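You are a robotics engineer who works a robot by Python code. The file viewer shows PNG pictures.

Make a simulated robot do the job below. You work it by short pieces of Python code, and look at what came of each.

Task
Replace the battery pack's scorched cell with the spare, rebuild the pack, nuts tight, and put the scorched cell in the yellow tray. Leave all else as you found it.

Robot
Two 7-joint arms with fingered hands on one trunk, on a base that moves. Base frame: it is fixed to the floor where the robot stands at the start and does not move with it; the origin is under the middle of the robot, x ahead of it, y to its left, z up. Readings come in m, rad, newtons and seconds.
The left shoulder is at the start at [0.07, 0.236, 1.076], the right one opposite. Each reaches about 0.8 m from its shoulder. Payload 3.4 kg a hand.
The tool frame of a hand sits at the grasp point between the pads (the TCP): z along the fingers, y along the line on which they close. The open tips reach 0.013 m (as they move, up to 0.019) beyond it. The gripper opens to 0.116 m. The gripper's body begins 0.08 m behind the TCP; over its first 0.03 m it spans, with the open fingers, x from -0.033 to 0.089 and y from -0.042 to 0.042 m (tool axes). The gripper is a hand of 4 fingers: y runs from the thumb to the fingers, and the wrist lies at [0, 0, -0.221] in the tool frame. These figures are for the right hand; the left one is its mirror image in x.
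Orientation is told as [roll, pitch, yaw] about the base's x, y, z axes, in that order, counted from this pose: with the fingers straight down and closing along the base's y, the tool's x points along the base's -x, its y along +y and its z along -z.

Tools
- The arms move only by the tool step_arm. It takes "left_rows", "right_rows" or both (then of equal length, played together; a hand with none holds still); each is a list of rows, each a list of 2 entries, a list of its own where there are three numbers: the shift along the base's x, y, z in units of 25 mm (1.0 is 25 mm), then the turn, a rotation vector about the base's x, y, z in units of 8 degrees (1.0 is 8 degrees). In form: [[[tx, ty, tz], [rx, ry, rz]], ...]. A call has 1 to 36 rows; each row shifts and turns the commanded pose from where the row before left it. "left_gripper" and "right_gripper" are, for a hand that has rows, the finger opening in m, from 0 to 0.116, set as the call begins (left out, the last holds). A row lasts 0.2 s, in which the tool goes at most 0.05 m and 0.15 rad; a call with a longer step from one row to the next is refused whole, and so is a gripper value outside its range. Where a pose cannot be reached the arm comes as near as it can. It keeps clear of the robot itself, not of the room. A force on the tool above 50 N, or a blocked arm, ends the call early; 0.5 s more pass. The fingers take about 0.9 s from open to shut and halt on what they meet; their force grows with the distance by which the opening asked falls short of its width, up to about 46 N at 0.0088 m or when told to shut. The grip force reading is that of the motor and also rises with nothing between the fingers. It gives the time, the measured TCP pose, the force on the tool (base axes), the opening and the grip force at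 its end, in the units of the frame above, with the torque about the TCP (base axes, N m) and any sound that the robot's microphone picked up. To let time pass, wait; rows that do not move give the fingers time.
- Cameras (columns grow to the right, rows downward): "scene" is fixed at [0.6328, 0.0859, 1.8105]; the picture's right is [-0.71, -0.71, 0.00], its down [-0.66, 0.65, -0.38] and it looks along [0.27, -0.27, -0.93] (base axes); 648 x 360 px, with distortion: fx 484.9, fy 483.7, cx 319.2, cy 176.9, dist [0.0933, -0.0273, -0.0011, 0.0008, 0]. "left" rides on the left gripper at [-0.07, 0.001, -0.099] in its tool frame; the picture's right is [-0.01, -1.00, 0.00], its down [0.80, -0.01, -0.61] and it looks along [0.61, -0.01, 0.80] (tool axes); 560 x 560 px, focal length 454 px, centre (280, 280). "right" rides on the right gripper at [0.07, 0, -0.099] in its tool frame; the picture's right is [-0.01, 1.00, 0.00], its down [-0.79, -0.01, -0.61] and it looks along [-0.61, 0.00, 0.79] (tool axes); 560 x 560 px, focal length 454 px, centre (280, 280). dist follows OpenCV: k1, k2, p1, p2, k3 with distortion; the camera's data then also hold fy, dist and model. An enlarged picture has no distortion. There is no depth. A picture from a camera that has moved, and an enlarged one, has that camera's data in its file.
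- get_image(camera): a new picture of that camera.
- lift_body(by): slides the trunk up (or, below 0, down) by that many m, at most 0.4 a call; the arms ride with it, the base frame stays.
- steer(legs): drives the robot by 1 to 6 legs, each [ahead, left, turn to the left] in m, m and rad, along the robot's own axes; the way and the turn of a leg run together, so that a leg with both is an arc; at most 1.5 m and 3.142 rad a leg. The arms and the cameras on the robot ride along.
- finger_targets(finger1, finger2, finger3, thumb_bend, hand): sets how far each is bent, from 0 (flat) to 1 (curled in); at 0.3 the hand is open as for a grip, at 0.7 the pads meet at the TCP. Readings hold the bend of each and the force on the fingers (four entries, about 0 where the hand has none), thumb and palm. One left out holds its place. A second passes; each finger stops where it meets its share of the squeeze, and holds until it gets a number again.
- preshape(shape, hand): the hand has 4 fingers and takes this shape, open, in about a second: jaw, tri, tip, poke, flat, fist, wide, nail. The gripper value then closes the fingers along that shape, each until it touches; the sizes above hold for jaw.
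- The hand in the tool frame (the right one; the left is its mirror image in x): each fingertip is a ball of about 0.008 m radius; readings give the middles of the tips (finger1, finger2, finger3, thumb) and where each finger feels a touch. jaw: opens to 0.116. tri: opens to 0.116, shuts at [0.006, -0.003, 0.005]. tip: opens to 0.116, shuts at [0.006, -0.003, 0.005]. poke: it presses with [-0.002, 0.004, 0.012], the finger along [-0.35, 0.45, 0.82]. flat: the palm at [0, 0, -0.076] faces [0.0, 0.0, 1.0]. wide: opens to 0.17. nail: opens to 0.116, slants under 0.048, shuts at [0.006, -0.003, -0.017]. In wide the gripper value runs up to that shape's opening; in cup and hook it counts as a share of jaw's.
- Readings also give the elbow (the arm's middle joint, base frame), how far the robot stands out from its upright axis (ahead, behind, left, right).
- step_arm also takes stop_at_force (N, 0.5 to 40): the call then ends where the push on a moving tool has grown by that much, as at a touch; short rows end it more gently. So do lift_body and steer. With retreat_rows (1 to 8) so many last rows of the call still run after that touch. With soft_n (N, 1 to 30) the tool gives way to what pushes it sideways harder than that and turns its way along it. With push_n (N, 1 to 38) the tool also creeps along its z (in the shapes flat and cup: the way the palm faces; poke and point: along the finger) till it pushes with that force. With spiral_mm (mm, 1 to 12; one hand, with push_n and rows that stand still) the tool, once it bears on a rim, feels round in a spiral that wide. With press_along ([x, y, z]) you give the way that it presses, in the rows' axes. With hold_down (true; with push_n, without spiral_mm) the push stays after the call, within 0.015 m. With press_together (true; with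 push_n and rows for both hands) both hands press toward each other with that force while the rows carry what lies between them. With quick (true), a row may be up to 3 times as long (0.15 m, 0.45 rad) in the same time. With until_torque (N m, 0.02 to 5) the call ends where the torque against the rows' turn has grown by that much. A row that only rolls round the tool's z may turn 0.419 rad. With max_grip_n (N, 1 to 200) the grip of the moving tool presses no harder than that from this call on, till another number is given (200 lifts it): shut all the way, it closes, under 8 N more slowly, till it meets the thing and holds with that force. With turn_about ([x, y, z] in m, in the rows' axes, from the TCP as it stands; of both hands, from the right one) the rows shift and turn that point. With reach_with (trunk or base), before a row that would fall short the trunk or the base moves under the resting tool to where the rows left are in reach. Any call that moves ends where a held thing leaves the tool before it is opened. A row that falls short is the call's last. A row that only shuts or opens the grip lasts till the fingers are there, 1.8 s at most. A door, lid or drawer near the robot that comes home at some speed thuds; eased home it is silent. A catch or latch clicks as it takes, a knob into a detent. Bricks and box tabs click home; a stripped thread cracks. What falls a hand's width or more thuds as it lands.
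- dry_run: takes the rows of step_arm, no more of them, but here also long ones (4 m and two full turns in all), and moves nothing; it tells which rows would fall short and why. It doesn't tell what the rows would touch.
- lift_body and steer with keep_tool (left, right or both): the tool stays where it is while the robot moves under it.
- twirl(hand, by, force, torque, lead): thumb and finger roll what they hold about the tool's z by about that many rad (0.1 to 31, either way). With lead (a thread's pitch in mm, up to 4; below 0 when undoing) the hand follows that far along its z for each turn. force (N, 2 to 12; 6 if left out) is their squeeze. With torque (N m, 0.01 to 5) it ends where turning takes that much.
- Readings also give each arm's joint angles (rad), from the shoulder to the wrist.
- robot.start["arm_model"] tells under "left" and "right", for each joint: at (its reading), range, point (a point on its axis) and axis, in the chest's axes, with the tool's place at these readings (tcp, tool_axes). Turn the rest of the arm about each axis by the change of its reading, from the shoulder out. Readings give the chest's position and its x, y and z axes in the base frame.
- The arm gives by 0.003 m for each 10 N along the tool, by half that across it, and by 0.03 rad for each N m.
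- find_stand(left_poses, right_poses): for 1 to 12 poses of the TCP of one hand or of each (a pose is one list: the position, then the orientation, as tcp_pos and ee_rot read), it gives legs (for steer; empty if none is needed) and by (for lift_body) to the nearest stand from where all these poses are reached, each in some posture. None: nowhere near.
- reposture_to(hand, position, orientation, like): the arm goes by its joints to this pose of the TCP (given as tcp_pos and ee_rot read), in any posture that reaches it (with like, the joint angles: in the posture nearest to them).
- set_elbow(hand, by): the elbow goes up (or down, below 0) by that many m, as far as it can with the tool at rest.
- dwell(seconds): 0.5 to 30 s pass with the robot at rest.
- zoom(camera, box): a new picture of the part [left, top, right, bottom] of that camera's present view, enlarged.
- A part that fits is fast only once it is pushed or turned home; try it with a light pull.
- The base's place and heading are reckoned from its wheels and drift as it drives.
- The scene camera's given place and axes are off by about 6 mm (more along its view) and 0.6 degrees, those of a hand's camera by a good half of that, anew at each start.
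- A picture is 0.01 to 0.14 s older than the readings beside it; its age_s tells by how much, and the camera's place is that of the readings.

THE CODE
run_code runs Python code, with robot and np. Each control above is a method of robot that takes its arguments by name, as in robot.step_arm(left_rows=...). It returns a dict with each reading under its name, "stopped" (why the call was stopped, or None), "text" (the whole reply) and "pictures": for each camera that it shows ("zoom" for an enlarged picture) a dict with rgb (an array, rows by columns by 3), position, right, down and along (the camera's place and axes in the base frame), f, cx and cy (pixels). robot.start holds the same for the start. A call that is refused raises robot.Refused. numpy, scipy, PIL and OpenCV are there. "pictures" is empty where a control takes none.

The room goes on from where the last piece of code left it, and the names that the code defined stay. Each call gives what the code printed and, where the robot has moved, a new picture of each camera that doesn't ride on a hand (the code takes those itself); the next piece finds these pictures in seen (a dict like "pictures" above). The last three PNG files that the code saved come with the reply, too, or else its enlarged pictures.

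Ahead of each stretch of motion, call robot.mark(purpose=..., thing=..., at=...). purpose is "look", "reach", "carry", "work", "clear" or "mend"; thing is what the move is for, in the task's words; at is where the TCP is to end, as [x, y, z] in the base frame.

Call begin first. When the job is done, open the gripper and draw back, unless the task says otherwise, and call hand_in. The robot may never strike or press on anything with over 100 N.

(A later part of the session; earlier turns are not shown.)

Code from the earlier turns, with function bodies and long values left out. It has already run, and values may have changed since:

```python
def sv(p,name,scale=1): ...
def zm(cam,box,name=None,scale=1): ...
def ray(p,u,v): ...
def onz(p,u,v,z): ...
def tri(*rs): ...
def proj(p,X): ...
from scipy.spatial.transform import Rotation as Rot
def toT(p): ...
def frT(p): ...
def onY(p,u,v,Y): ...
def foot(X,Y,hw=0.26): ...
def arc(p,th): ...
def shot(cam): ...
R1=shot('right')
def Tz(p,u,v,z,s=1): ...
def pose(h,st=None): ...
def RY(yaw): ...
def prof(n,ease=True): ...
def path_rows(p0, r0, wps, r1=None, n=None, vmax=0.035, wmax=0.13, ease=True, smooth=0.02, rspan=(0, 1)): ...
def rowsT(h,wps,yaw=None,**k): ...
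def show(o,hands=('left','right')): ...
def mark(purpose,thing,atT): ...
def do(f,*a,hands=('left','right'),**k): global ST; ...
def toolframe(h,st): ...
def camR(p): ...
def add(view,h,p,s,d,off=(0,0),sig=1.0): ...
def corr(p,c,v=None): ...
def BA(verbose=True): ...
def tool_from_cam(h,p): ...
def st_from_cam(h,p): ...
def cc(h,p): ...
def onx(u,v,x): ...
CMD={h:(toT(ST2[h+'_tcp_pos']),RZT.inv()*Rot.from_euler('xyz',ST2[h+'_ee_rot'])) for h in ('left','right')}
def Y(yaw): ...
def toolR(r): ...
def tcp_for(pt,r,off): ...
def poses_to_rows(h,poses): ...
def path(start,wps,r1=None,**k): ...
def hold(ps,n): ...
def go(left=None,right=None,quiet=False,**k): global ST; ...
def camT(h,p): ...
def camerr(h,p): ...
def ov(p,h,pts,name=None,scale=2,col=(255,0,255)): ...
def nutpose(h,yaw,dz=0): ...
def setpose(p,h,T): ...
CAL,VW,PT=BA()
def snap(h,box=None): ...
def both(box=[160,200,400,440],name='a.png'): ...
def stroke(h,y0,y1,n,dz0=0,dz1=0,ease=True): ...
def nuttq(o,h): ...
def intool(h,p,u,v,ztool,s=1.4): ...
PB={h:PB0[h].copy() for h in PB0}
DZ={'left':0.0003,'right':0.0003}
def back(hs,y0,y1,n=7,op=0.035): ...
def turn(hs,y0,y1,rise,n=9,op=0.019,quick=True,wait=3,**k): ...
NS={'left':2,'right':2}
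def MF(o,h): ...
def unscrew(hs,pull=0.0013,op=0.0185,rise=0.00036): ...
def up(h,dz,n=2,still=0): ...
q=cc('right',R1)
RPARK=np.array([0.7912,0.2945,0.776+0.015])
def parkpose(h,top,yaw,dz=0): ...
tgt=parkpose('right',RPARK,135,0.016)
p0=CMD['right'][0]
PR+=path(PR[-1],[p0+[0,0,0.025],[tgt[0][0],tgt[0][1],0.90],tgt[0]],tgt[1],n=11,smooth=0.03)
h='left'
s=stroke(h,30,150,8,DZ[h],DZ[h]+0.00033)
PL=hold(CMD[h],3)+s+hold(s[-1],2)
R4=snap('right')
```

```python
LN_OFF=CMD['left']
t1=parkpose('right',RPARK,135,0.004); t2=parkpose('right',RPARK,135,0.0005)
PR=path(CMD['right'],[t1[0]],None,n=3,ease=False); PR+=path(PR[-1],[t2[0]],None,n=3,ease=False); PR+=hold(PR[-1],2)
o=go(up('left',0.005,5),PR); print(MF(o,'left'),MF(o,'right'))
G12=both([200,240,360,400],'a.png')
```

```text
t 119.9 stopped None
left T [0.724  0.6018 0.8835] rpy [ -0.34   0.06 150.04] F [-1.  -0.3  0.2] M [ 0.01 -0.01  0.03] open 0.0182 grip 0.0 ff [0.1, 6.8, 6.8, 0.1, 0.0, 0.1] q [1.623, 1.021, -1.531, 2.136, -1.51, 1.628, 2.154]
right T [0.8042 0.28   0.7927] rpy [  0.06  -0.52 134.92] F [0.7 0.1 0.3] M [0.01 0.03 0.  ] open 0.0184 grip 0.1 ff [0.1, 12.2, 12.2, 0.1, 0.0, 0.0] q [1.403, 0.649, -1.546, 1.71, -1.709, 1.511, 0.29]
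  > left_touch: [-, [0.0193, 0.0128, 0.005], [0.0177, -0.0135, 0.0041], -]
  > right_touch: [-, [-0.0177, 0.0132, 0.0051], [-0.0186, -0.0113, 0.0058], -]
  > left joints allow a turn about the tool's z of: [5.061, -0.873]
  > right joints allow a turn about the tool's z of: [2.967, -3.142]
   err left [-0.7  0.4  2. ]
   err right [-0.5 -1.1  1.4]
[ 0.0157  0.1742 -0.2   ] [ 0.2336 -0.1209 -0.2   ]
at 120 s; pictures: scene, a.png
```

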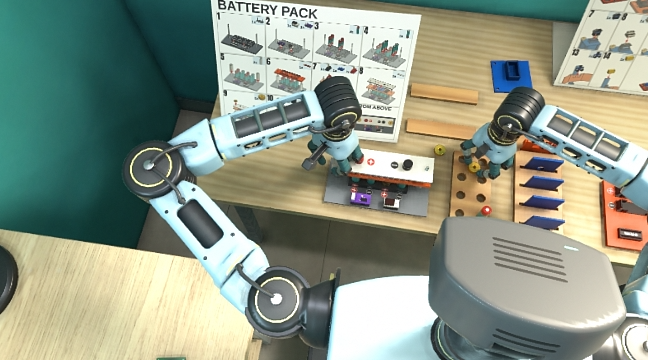

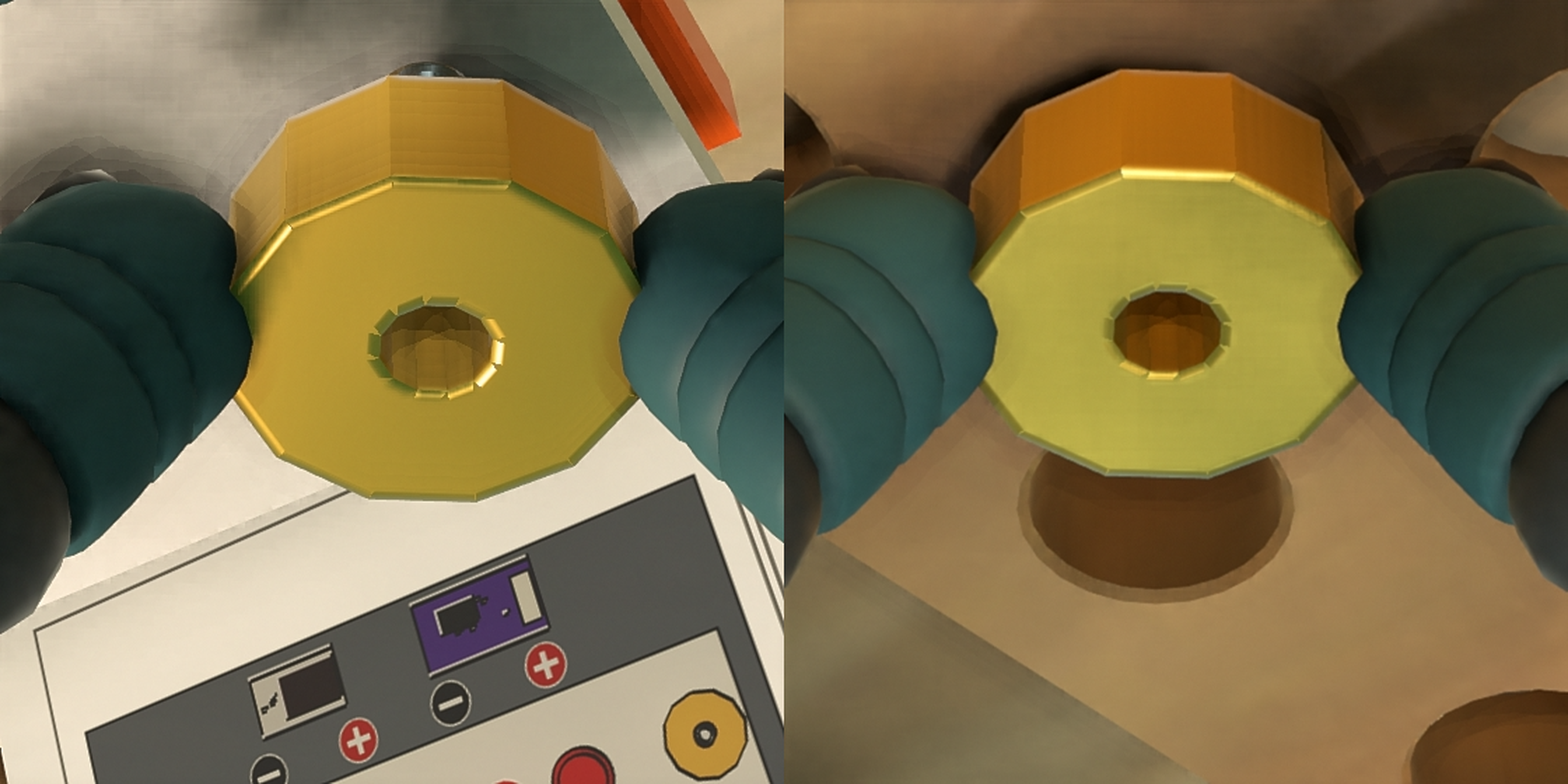

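```python
def resync(h,d): CMD[h]=(CMD[h][0]+np.array(d)/1000,CMD[h][1])
resync('left',[-0.4,0.8,1.5]); resync('right',[-0.3,-0.7,1.0])
LPARK=np.array([0.72,0.69,0.7605+0.015])
tgt=parkpose('left',LPARK,150,0.006)
mark('carry','left nut',parkpose('left',LPARK,150)[0])
p0=CMD['left'][0]
PL=path(CMD['left'],[p0+[0,0,0.006]],None,n=1)
PL+=path(PL[-1],[p0+[0,0,0.02],[tgt[0][0],tgt[0][1],0.90],tgt[0]],tgt[1],n=10,smooth=0.03); PL+=hold(PL[-1],2)
o=go(PL,up('right',-0.0022,3)); print(MF(o,'left'),MF(o,'right'))
G13=both([200,240,360,400],'a.png'); L4=snap('left'); sv(L4,'b.png',2)
```

```text
t 123.2 stopped None
left T [0.7032 0.7002 0.7816] rpy [ -0.34   0.06 150.04] F [-0.1  0.3 -0.1] M [ 0.   -0.01 -0.02] open 0.0182 grip 0.0 ff [0.0, 9.3, 9.3, 0.0, 0.0, 0.1] q [1.452, 1.347, -1.689, 2.176, -1.735, 1.393, 1.88]
right T [0.804  0.282  0.7917] rpy [  0.06  -0.63 134.92] F [0.5 0.9 2.7] M [ 0.02  0.03 -0.02] open 0.0191 grip 0.0 ff [0.1, 14.0, 14.2, 0.0, 0.0, 0.0] q [1.4, 0.648, -1.546, 1.703, -1.709, 1.508, 0.284]
  > left_touch: [-, [0.0185, 0.0129, 0.0057], [0.0177, -0.0126, 0.0057], -]
  > right_touch: [-, [-0.0184, 0.0134, 0.0046], [-0.0199, -0.0129, 0.0048], -]
  > left joints allow a turn about the tool's z of: [4.887, -1.047]
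  > right joints allow a turn about the tool's z of: [2.967, -3.142]
   err left [-0.4  0.7  0.3]
   err right [-0.3  1.6  1.6]
[ 0.0837 -0.1229 -0.4   ] [-0.0714  0.5471  3.41  ]
at 123 s; pictures: scene, a.png, b.png
```

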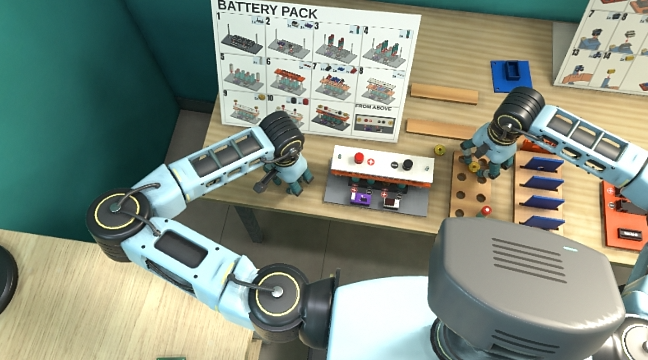

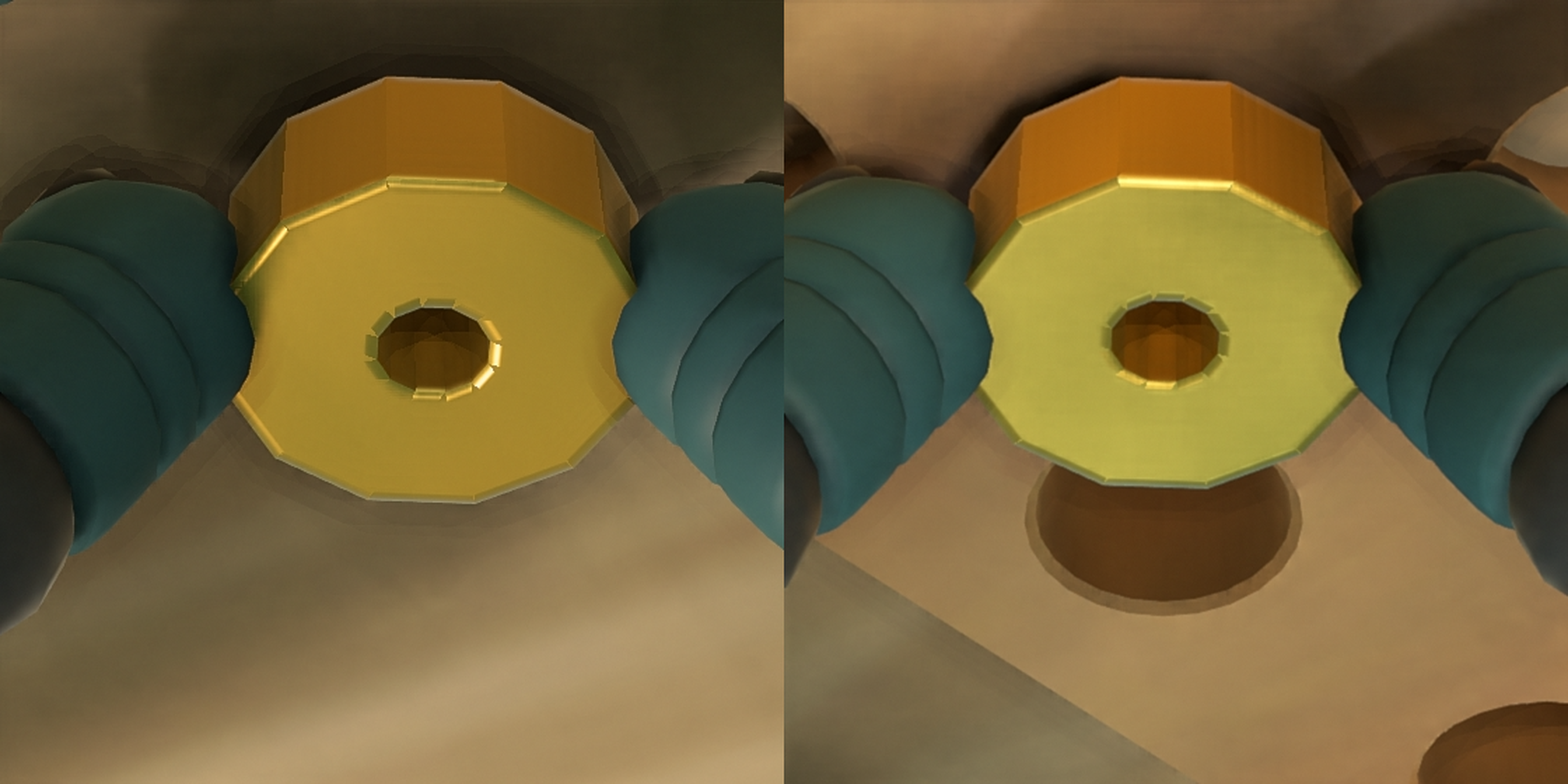

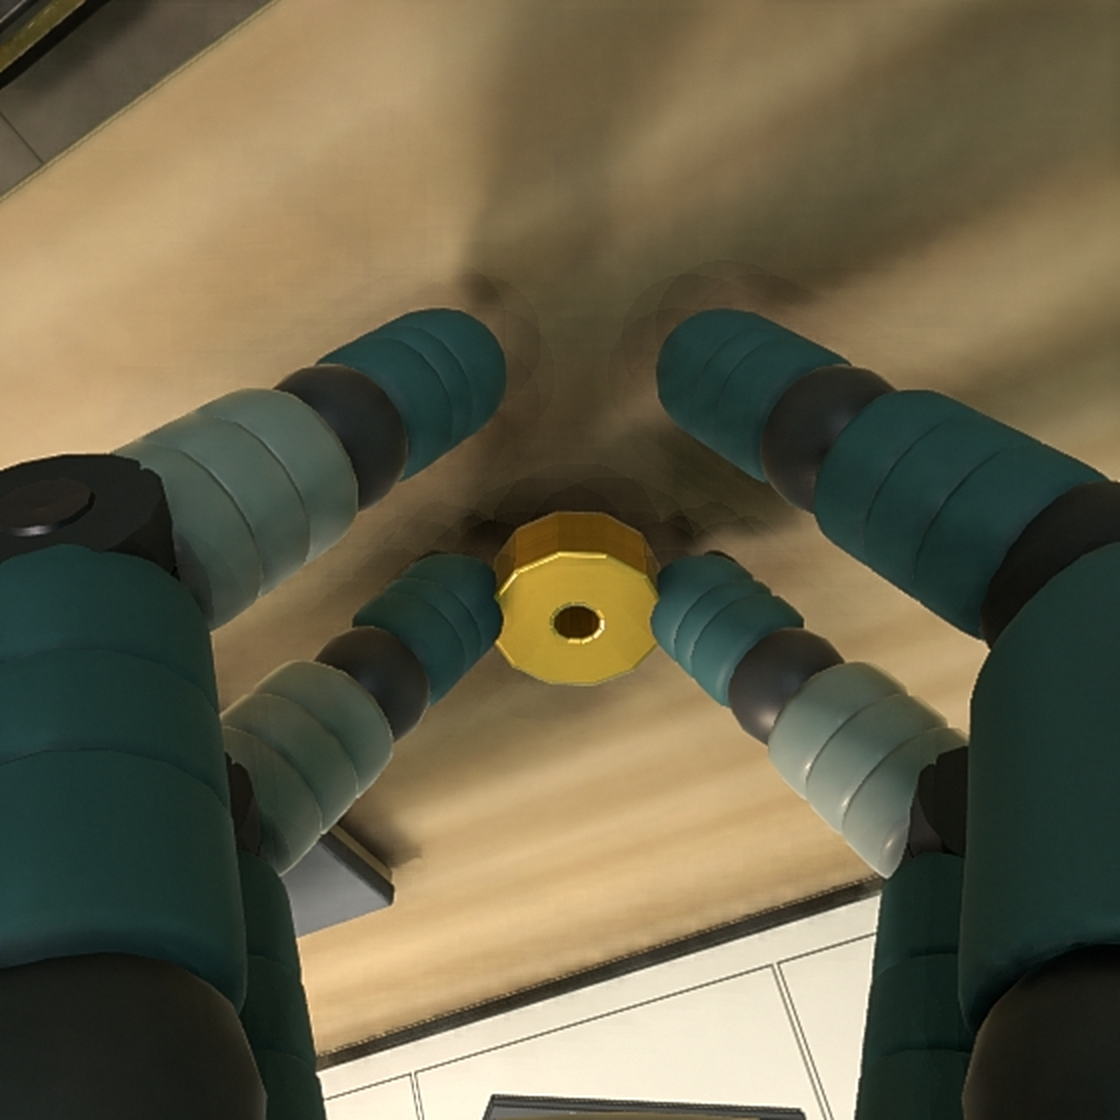

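```python
RGRIP=CMD['right']
mark('clear','right nut',RGRIP[0]+[0,0,0.03])
PR=hold(CMD['right'],2)+up('right',0.03,4)
PL=up('left',-0.006,4,2)
o=go(PL,PR,right_gripper=0.036); print(MF(o,'left'))
G14=both([160,120,400,360],'a.png')
```

```text
t 125.4 stopped None
left T [0.7043 0.7002 0.776 ] rpy [ -0.34   0.17 150.04] F [0.7 0.1 3.5] M [-0.02 -0.08  0.02] open 0.0182 grip 0.1 ff [0.1, 11.8, 12.1, 0.0, 0.0, 0.1] q [1.44, 1.342, -1.695, 2.168, -1.747, 1.379, 1.88]
right T [0.8037 0.2805 0.8201] rpy [  0.06  -0.52 134.92] F [ 0.1 -0.6  0.5] M [-0.02 -0.05 -0.01] open 0.0361 grip 0.1 ff [0.0, 0.1, 0.0, 0.1, 0.1, 0.0] q [1.442, 0.653, -1.515, 1.723, -1.67, 1.562, 0.293]
  > left_touch: [-, [0.0191, 0.0116, 0.0043], [0.0183, -0.0133, 0.0044], -]
  > left joints allow a turn about the tool's z of: [4.887, -1.047]
  > right joints allow a turn about the tool's z of: [2.618, -3.142]
   err left [0.7 0.7 0.7]
   err right [-0.6  0.2 -0. ]
[0.6986 0.1094 3.5   ]
at 125 s; pictures: scene, a.png
```

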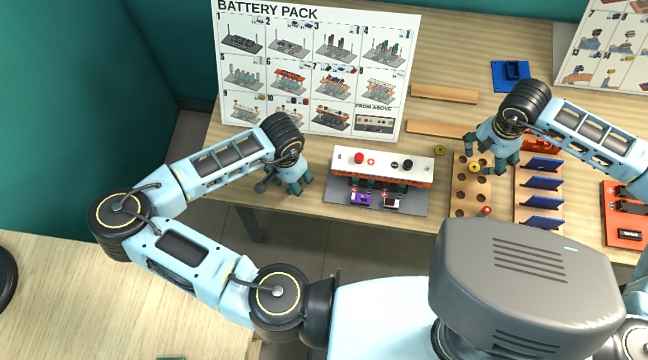

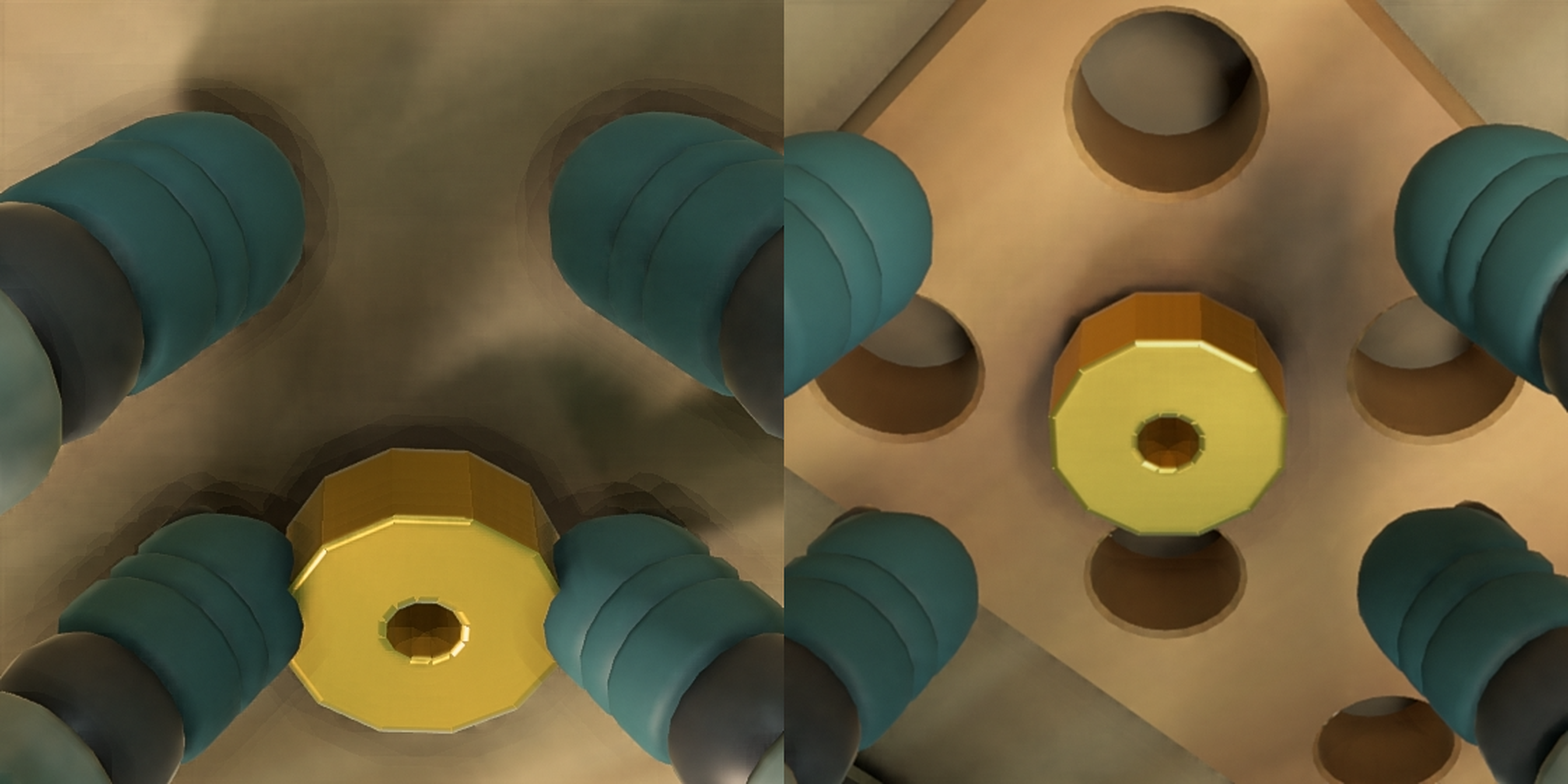

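```python
LGRIP=CMD['left']
def YP(yaw,pitch): return Y(yaw)*Rot.from_euler('y',pitch,degrees=True)
mark('clear','left nut',LGRIP[0]+[0,0,0.03])
o=go(hold(CMD['left'],2)+path(CMD['left'],[CMD['left'][0]+[0,0,0.03]],None,n=2,ease=False),left_gripper=0.036,quiet=True)
mark('reach','top stack (holder, bus plates, lid)',[0.7396,0.4999,0.838])
p0=CMD['left'][0]
PL=path(CMD['left'],[[p0[0],p0[1],0.91],[0.7396,0.4999,0.915],[0.7396,0.4999,0.885]],Y(89.3),n=15,smooth=0.04)
p0=CMD['right'][0]
PR=path(CMD['right'],[[p0[0],p0[1],0.885],[0.665,0.345,0.90]],YP(40,-20),n=15,smooth=0.04)
print(robot.dry_run(left_rows=poses_to_rows('left',PL),right_rows=poses_to_rows('right',PR))['text'])
o=go(PL,PR,left_gripper=0.074,right_gripper=0.028)
L5=snap('left');R5=snap('right')
ov(L5,'left',list(PT.values()),'a.png');ov(R5,'right',list(PT.values()),'b.png')
```

```text
every row is in reach
left fingertips at the last pose, as now bent (base frame): [[0.84, -0.271, 0.879], [0.809, -0.293, 0.879], [0.839, -0.334, 0.88], [0.87, -0.313, 0.88]]
right fingertips at the last pose, as now bent (base frame): [[0.662, -0.304, 0.888], [0.697, -0.313, 0.901], [0.684, -0.363, 0.901], [0.649, -0.355, 0.889]]
t 131.8 stopped None
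left T [0.7407 0.4993 0.8857] rpy [-0.34  0.06 89.54] F [ 1.  -0.3  0.2] M [-0.02  0.02 -0.01] open 0.0736 grip 0.0 ff [0.0, 0.1, 0.1, 0.1, 0.1, 0.0] q [1.632, 0.648, -1.532, 1.955, -1.504, 1.62, 1.29]
right T [0.6657 0.3453 0.9005] rpy [ -0.06 -20.    40.15] F [ 0.7 -1.  -0.2] M [-0.01 -0.   -0.01] open 0.0273 grip 0.1 ff [0.1, 0.0, 0.0, 0.0, 0.0, 0.0] q [1.51, 0.791, -1.379, 2.477, -1.775, 1.504, 2.559]
  > left joints allow a turn about the tool's z of: [4.189, -1.745]
  > right joints allow a turn about the tool's z of: [0.524, -5.585]
   err left [ 1.1 -0.6  0.7]
   err right [0.7 0.3 0.5]
at 132 s; pictures: scene, a.png, b.png
```

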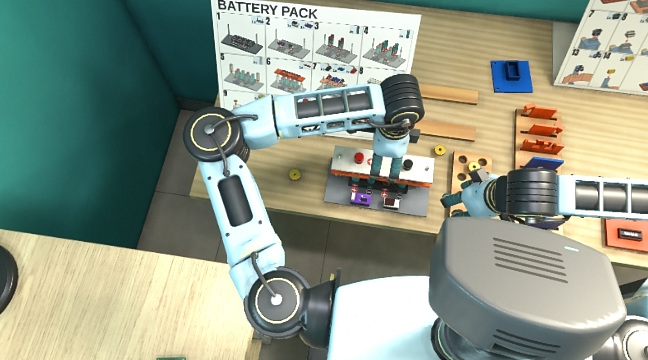

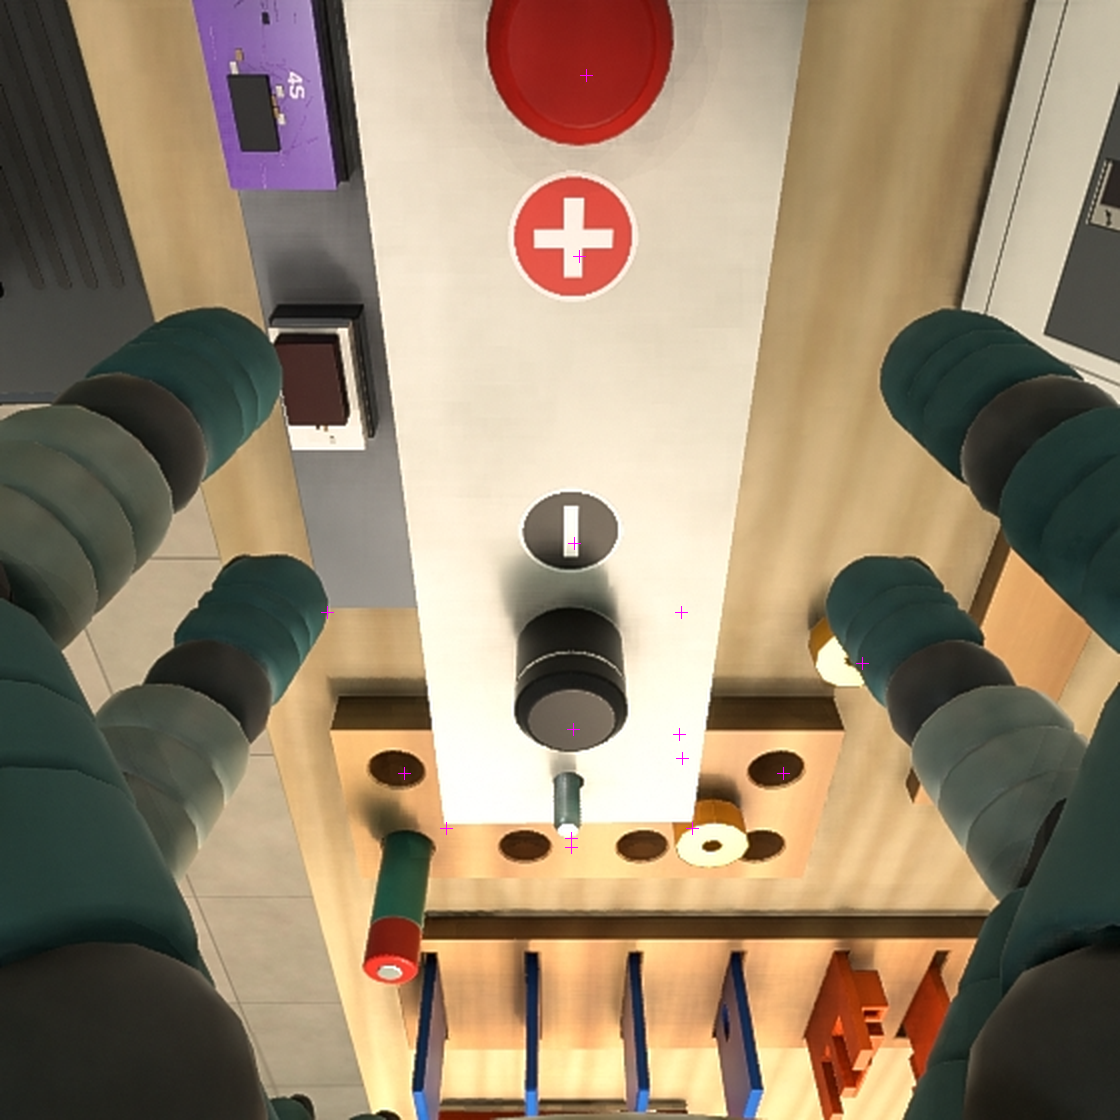

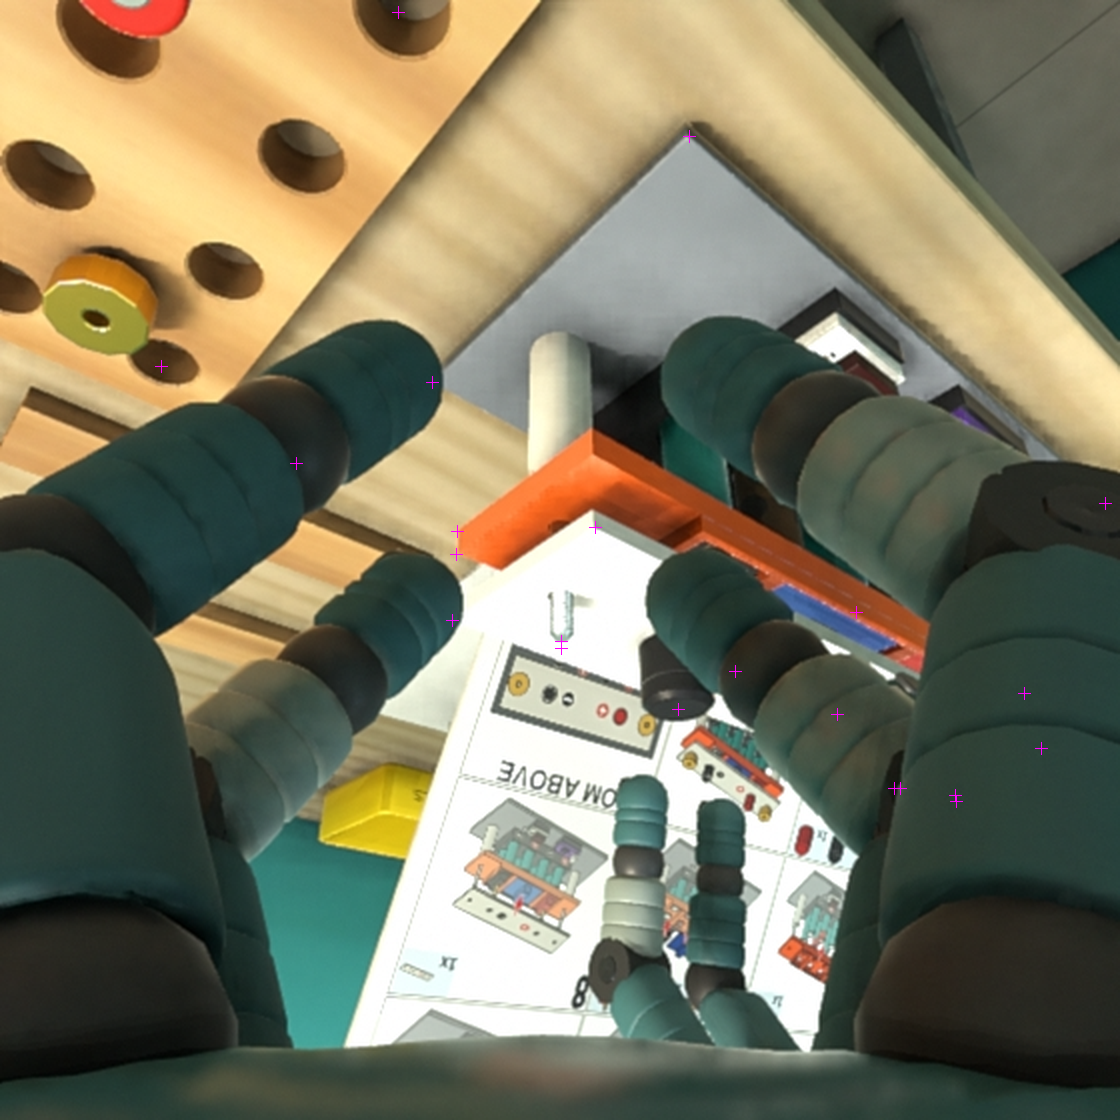

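```python
Ry=snap('right',[140,350,240,450]); sv(Ry,'a.png',1.5)
R5a=snap('right',[220,150,460,390]); sv(R5a,'b.png',2)
L5a=snap('left',[160,290,440,510]); sv(L5a,'c.png',2)
q=cc('right',R5)
for u,v in ((385,764),(322,800),(318,838),(430,771)): print(toT(onz(q,u/2,v/2,0.7605)))
```

```text
[1.1059 0.5616 0.7605]
[1.2002 0.5644 0.7605]
[1.2917 0.6078 0.7605]
[1.0985 0.5921 0.7605]
at 132 s; pictures: a.png, b.png, c.png
```

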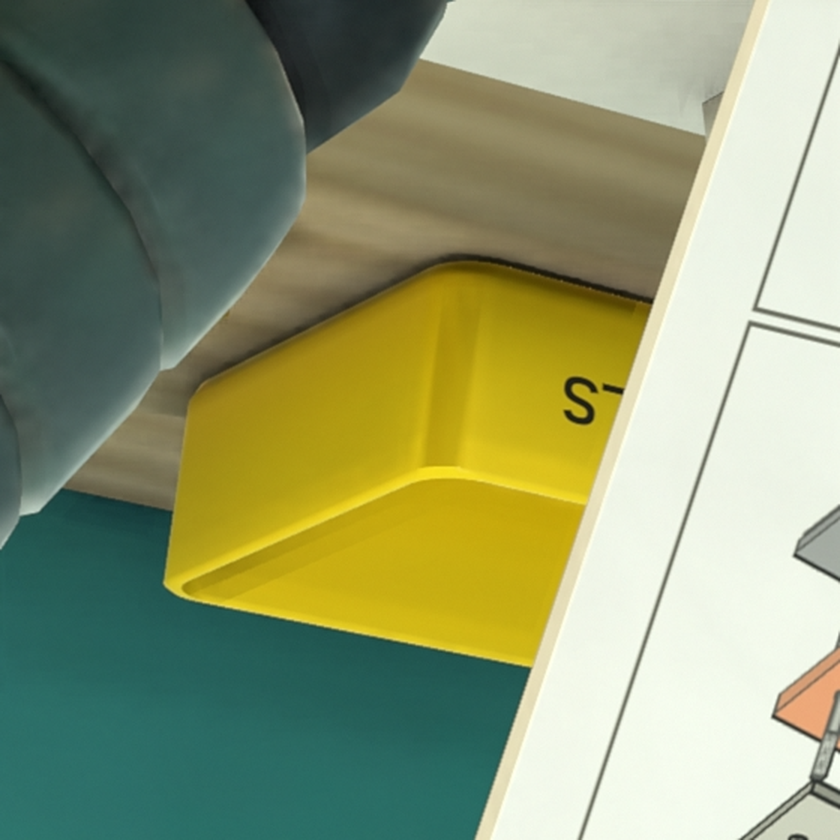

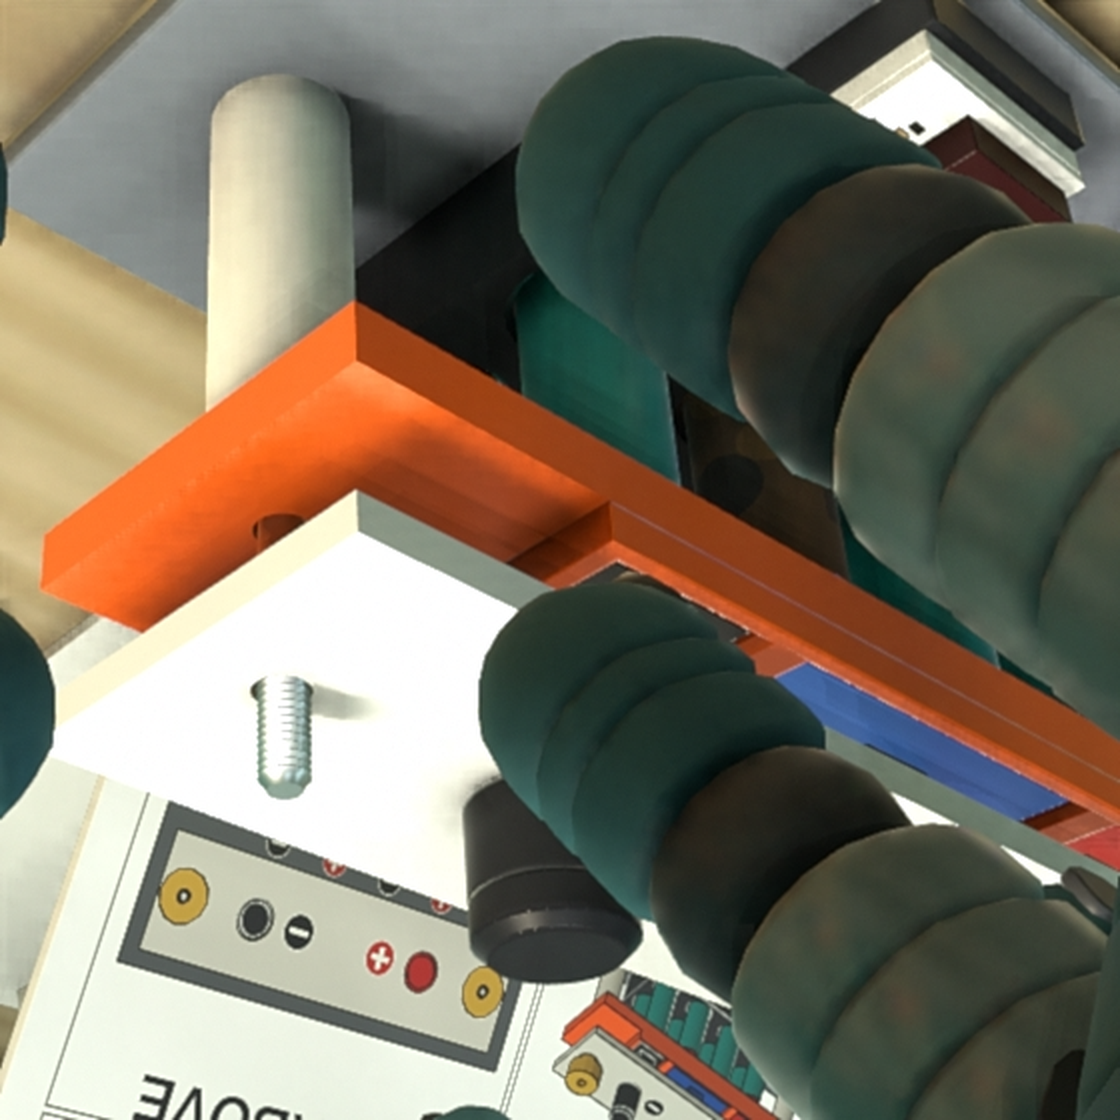

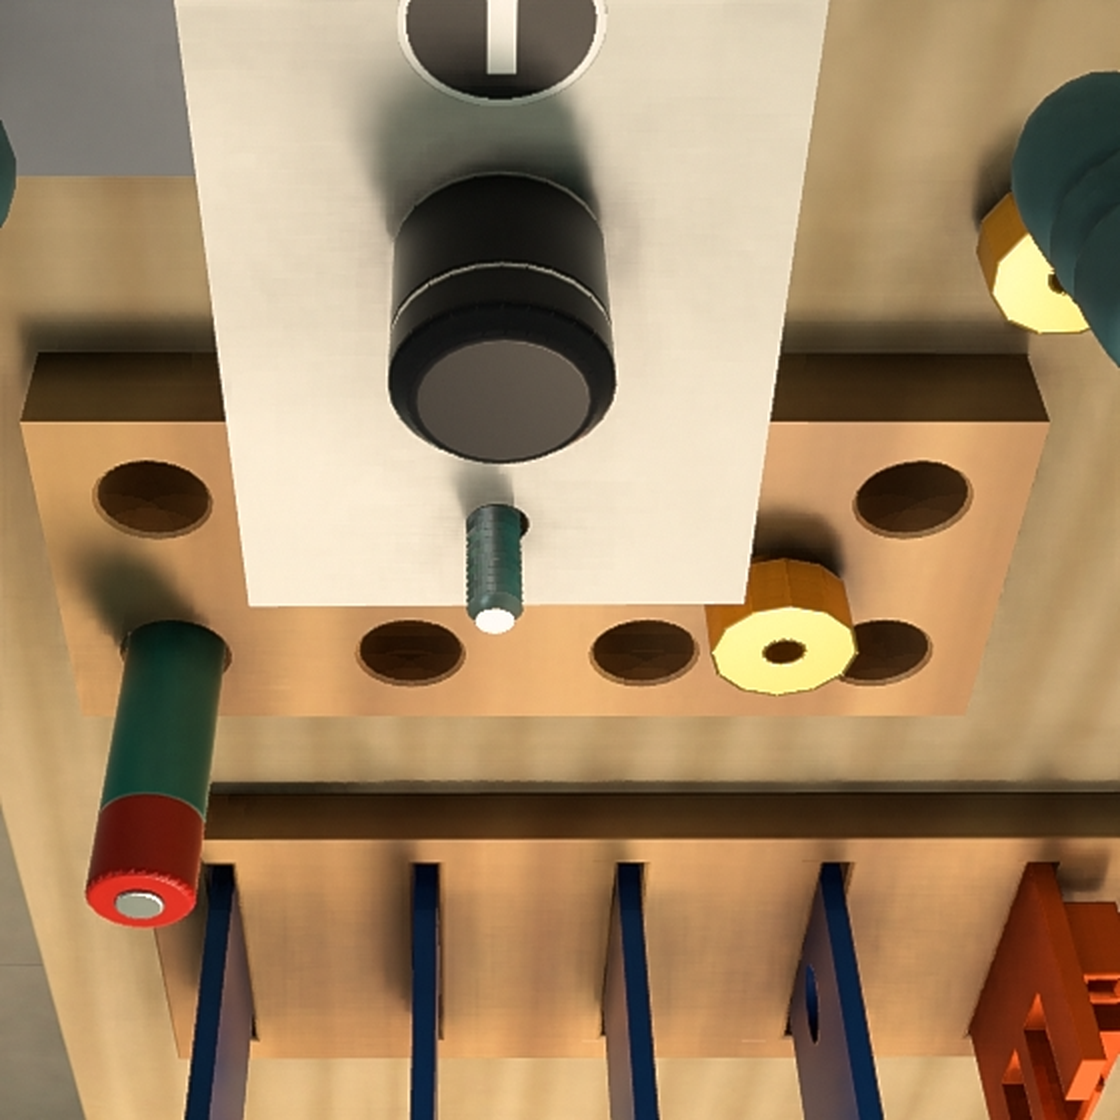

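```python
def W(h,p,u,v,z,s=2): return toT(onz(cc(h,p),(u+.5)/s,(v+.5)/s,z))
for nm,uv,z in (('plus',(573.5,236),0.856),('minus',(570.5,530),0.856),('rcap',(579,42),0.875)): print(nm,W('left',L5,*uv,z),PT[nm])
for nm,uv,z in (('lid_fr',(248,606),0.856),('lid_br',(743,603),0.856),('rrod',(494,621),0.8685),('bcap',(502,399),0.875),('h_fl',(153,499),0.776),('h_bl',(913,499),0.776)): print(nm,W('left',L5a,*uv,z),PT[nm])
for nm,uv,z in (('lid_fr',(358,533),0.856),('lid_br',(49,752),0.856),('rrod',(285,789),0.8685),('or_br',(41,587),0.835)): print(nm,W('right',R5a,*uv,z),PT[nm])
q=cc('right',R5a)
def onX(p,u,v,X):
    o,d=ray(p,u,v); o=toT(o); d=toT(d); return o+d*(X-o[0])/d[0]
c=W('right',R5a,358,361,0.835); print(c)
print('bottom',onX(q,357/2,301/2,c[0]),'rim bot',onX(q,611/2,502/2,c[0]+0.0003),'rim top',onX(q,613/2,541/2,c[0]+0.0003),'lid bot',onX(q,358/2,490/2,c[0]),'lid top',onX(q,358/2,533/2,c[0]))
```

```text
plus [0.7391 0.5275 0.856 ] [0.74   0.5247 0.856 ]
minus [0.7387 0.4774 0.856 ] [0.7393 0.4746 0.8559]
rcap [0.7394 0.5537 0.875 ] [0.7402 0.5505 0.8749]
lid_fr [0.7099 0.3963 0.856 ] [0.7102 0.394  0.8557]
lid_br [0.7659 0.3963 0.856 ] [0.7663 0.3933 0.8557]
rrod [0.7377 0.4104 0.8685] [0.7385 0.4076 0.8685]
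bcap [0.7385 0.4507 0.875 ] [0.7389 0.4483 0.8751]
h_fl [0.6787 0.3187 0.776 ] [0.6812 0.317  0.7761]
h_bl [0.8112 0.3173 0.776 ] [0.8136 0.3153 0.7762]
lid_fr [0.7104 0.3937 0.856 ] [0.7102 0.394  0.8557]
lid_br [0.7653 0.3955 0.856 ] [0.7663 0.3933 0.8557]
rrod [0.7371 0.4067 0.8685] [0.7385 0.4076 0.8685]
or_br [0.765  0.3927 0.835 ] [0.7663 0.3933 0.835 ]
[0.7098 0.3939 0.835 ]
bottom [0.7098 0.394  0.8269] rim bot [0.7101 0.4315 0.8353] rim top [0.7101 0.4311 0.8407] lid bot [0.7098 0.3933 0.8513] lid top [0.7098 0.3931 0.8565]
at 132 s; pictures: none, as the robot has not moved
```

```python
SG=np.array([0.7388,0.5024,0.8384])
PL=path(CMD['left'],[SG+[0,0,0.02],SG],Y(89.3),n=5)
o=go(PL,quiet=True)
o=go(hold(CMD['left'],4),left_gripper=0.049); print(MF(o,'left'),o['left_fingertips'])
SGRIP=CMD['left']
L6=snap('left'); sv(L6,'a.png',2); R6a=snap('right',[220,150,460,390]); sv(R6a,'b.png',2)
```

```text
t 135.2 stopped None
left T [0.74   0.5031 0.839 ] rpy [-0.11  0.   89.37] F [ 0.   0.  -0.6] M [0.04 0.05 0.03] open 0.0509 grip 12.5 ff [10.0, 10.0, 9.9, 0.0, 10.5, 0.1] q [1.55, 0.661, -1.595, 1.969, -1.604, 1.541, 1.288]
  > left_touch: [[-0.0189, 0.0283, 0.0038], [0.0191, 0.0279, 0.0036], [0.0197, -0.0287, 0.0044], [-0.0192, -0.0279, 0.0038]]
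  > left joints allow a turn about the tool's z of: [4.189, -1.745]
   err left [1.2 0.7 0.6]
[0.8927 0.104  0.01  ] [[-0.0189, 0.033, 0.0039], [0.0194, 0.0332, 0.0045], [0.0192, -0.0341, 0.0039], [-0.0189, -0.0341, 0.0038]]
at 135 s; pictures: scene, a.png, b.png
```

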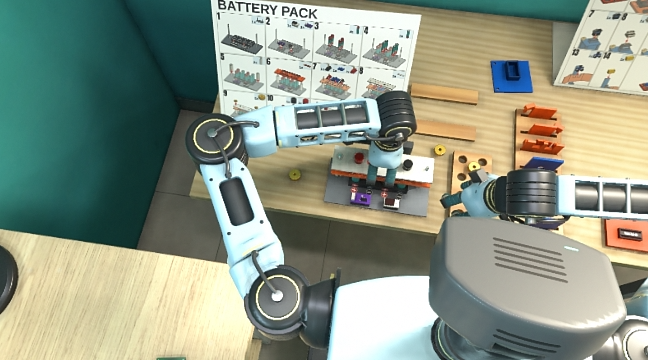

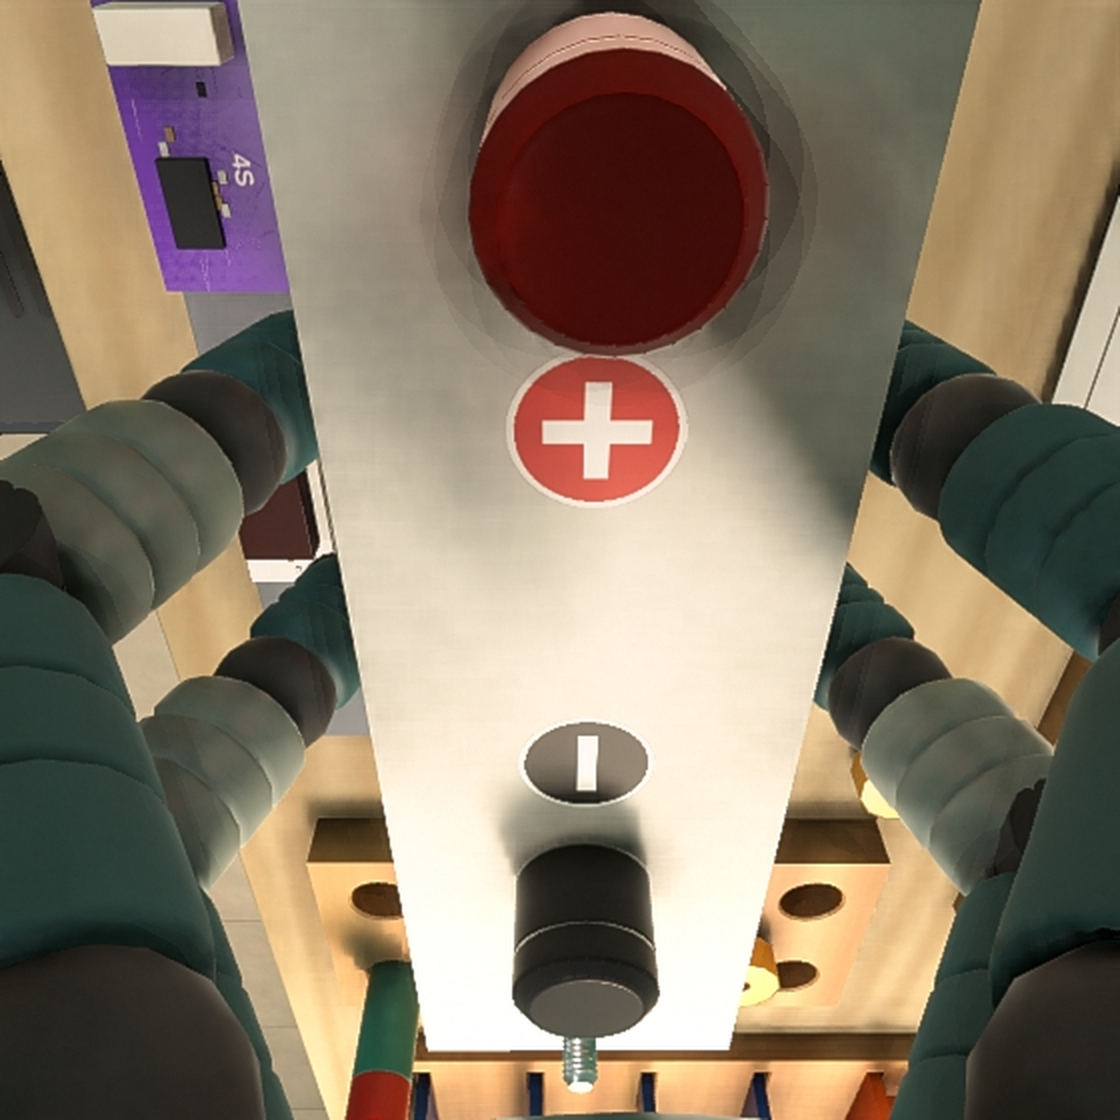

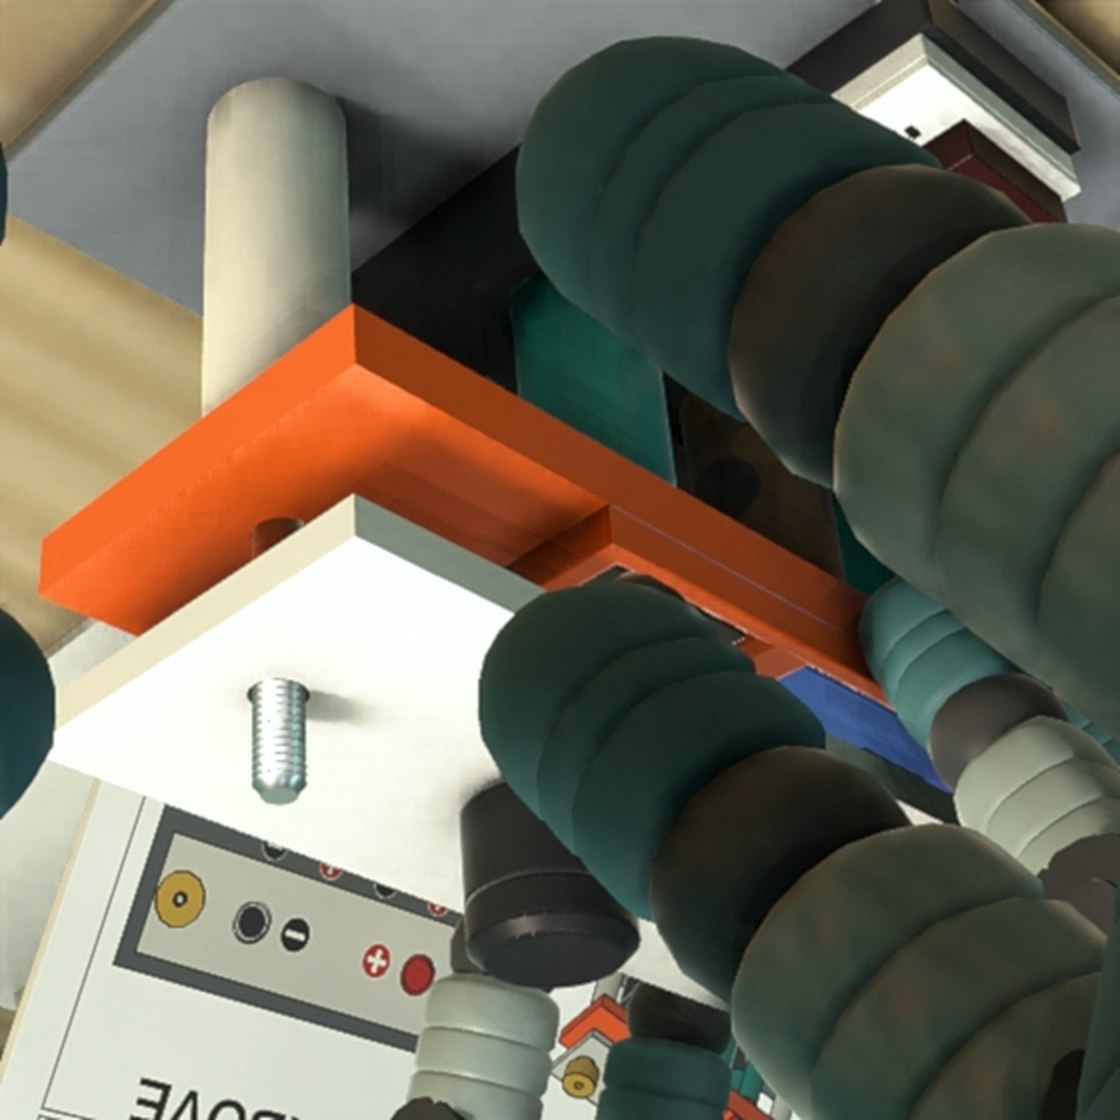

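```python
mark('carry','top stack (holder, bus plates, lid)',SG+[0,0.21,0.06])
o=go(up('left',0.004,3,2)); print(MF(o,'left'))
if abs(MF(o,'left')[2])<5:
    o=go(up('left',0.012,4,2)); print(MF(o,'left'))
R7a=snap('right',[220,150,460,390]); sv(R7a,'b.png',2)
zm('scene',[325,145,435,215],'a.png',1.5)
```

```text
t 136.3 stopped None
left T [0.7386 0.5034 0.8415] rpy [-0.11  0.   89.37] F [ 0.4 -0.  -2.9] M [ 0.01 -0.02  0.02] open 0.0509 grip 12.2 ff [10.5, 10.2, 10.1, 0.0, 10.6, 0.0] q [1.555, 0.661, -1.59, 1.969, -1.599, 1.548, 1.288]
  > left_touch: [[-0.019, 0.0278, 0.0031], [0.0184, 0.0284, 0.0045], [0.0181, -0.0289, 0.0038], [-0.019, -0.0278, 0.0036]]
  > left joints allow a turn about the tool's z of: [4.189, -1.745]
   err left [-0.2  1.  -0.9]
[ 0.9233 -0.0916 -2.14  ]
t 137.6 stopped None
left T [0.7399 0.5016 0.8545] rpy [-0.11  0.   89.37] F [ 1.2 -0.5 -1.8] M [ 0.   -0.01 -0.01] open 0.0508 grip 11.6 ff [10.5, 10.3, 10.0, 0.1, 10.5, 0.0] q [1.576, 0.66, -1.569, 1.969, -1.571, 1.573, 1.288]
  > left_touch: [[-0.0193, 0.028, 0.0041], [0.0191, 0.0286, 0.004], [0.0184, -0.0276, 0.0046], [-0.0196, -0.0279, 0.0042]]
  > left joints allow a turn about the tool's z of: [4.189, -1.745]
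   err left [ 1.1 -0.8  0.1]
[-0.1321  0.1582 -2.56  ]
at 138 s; pictures: scene, b.png, a.png
```

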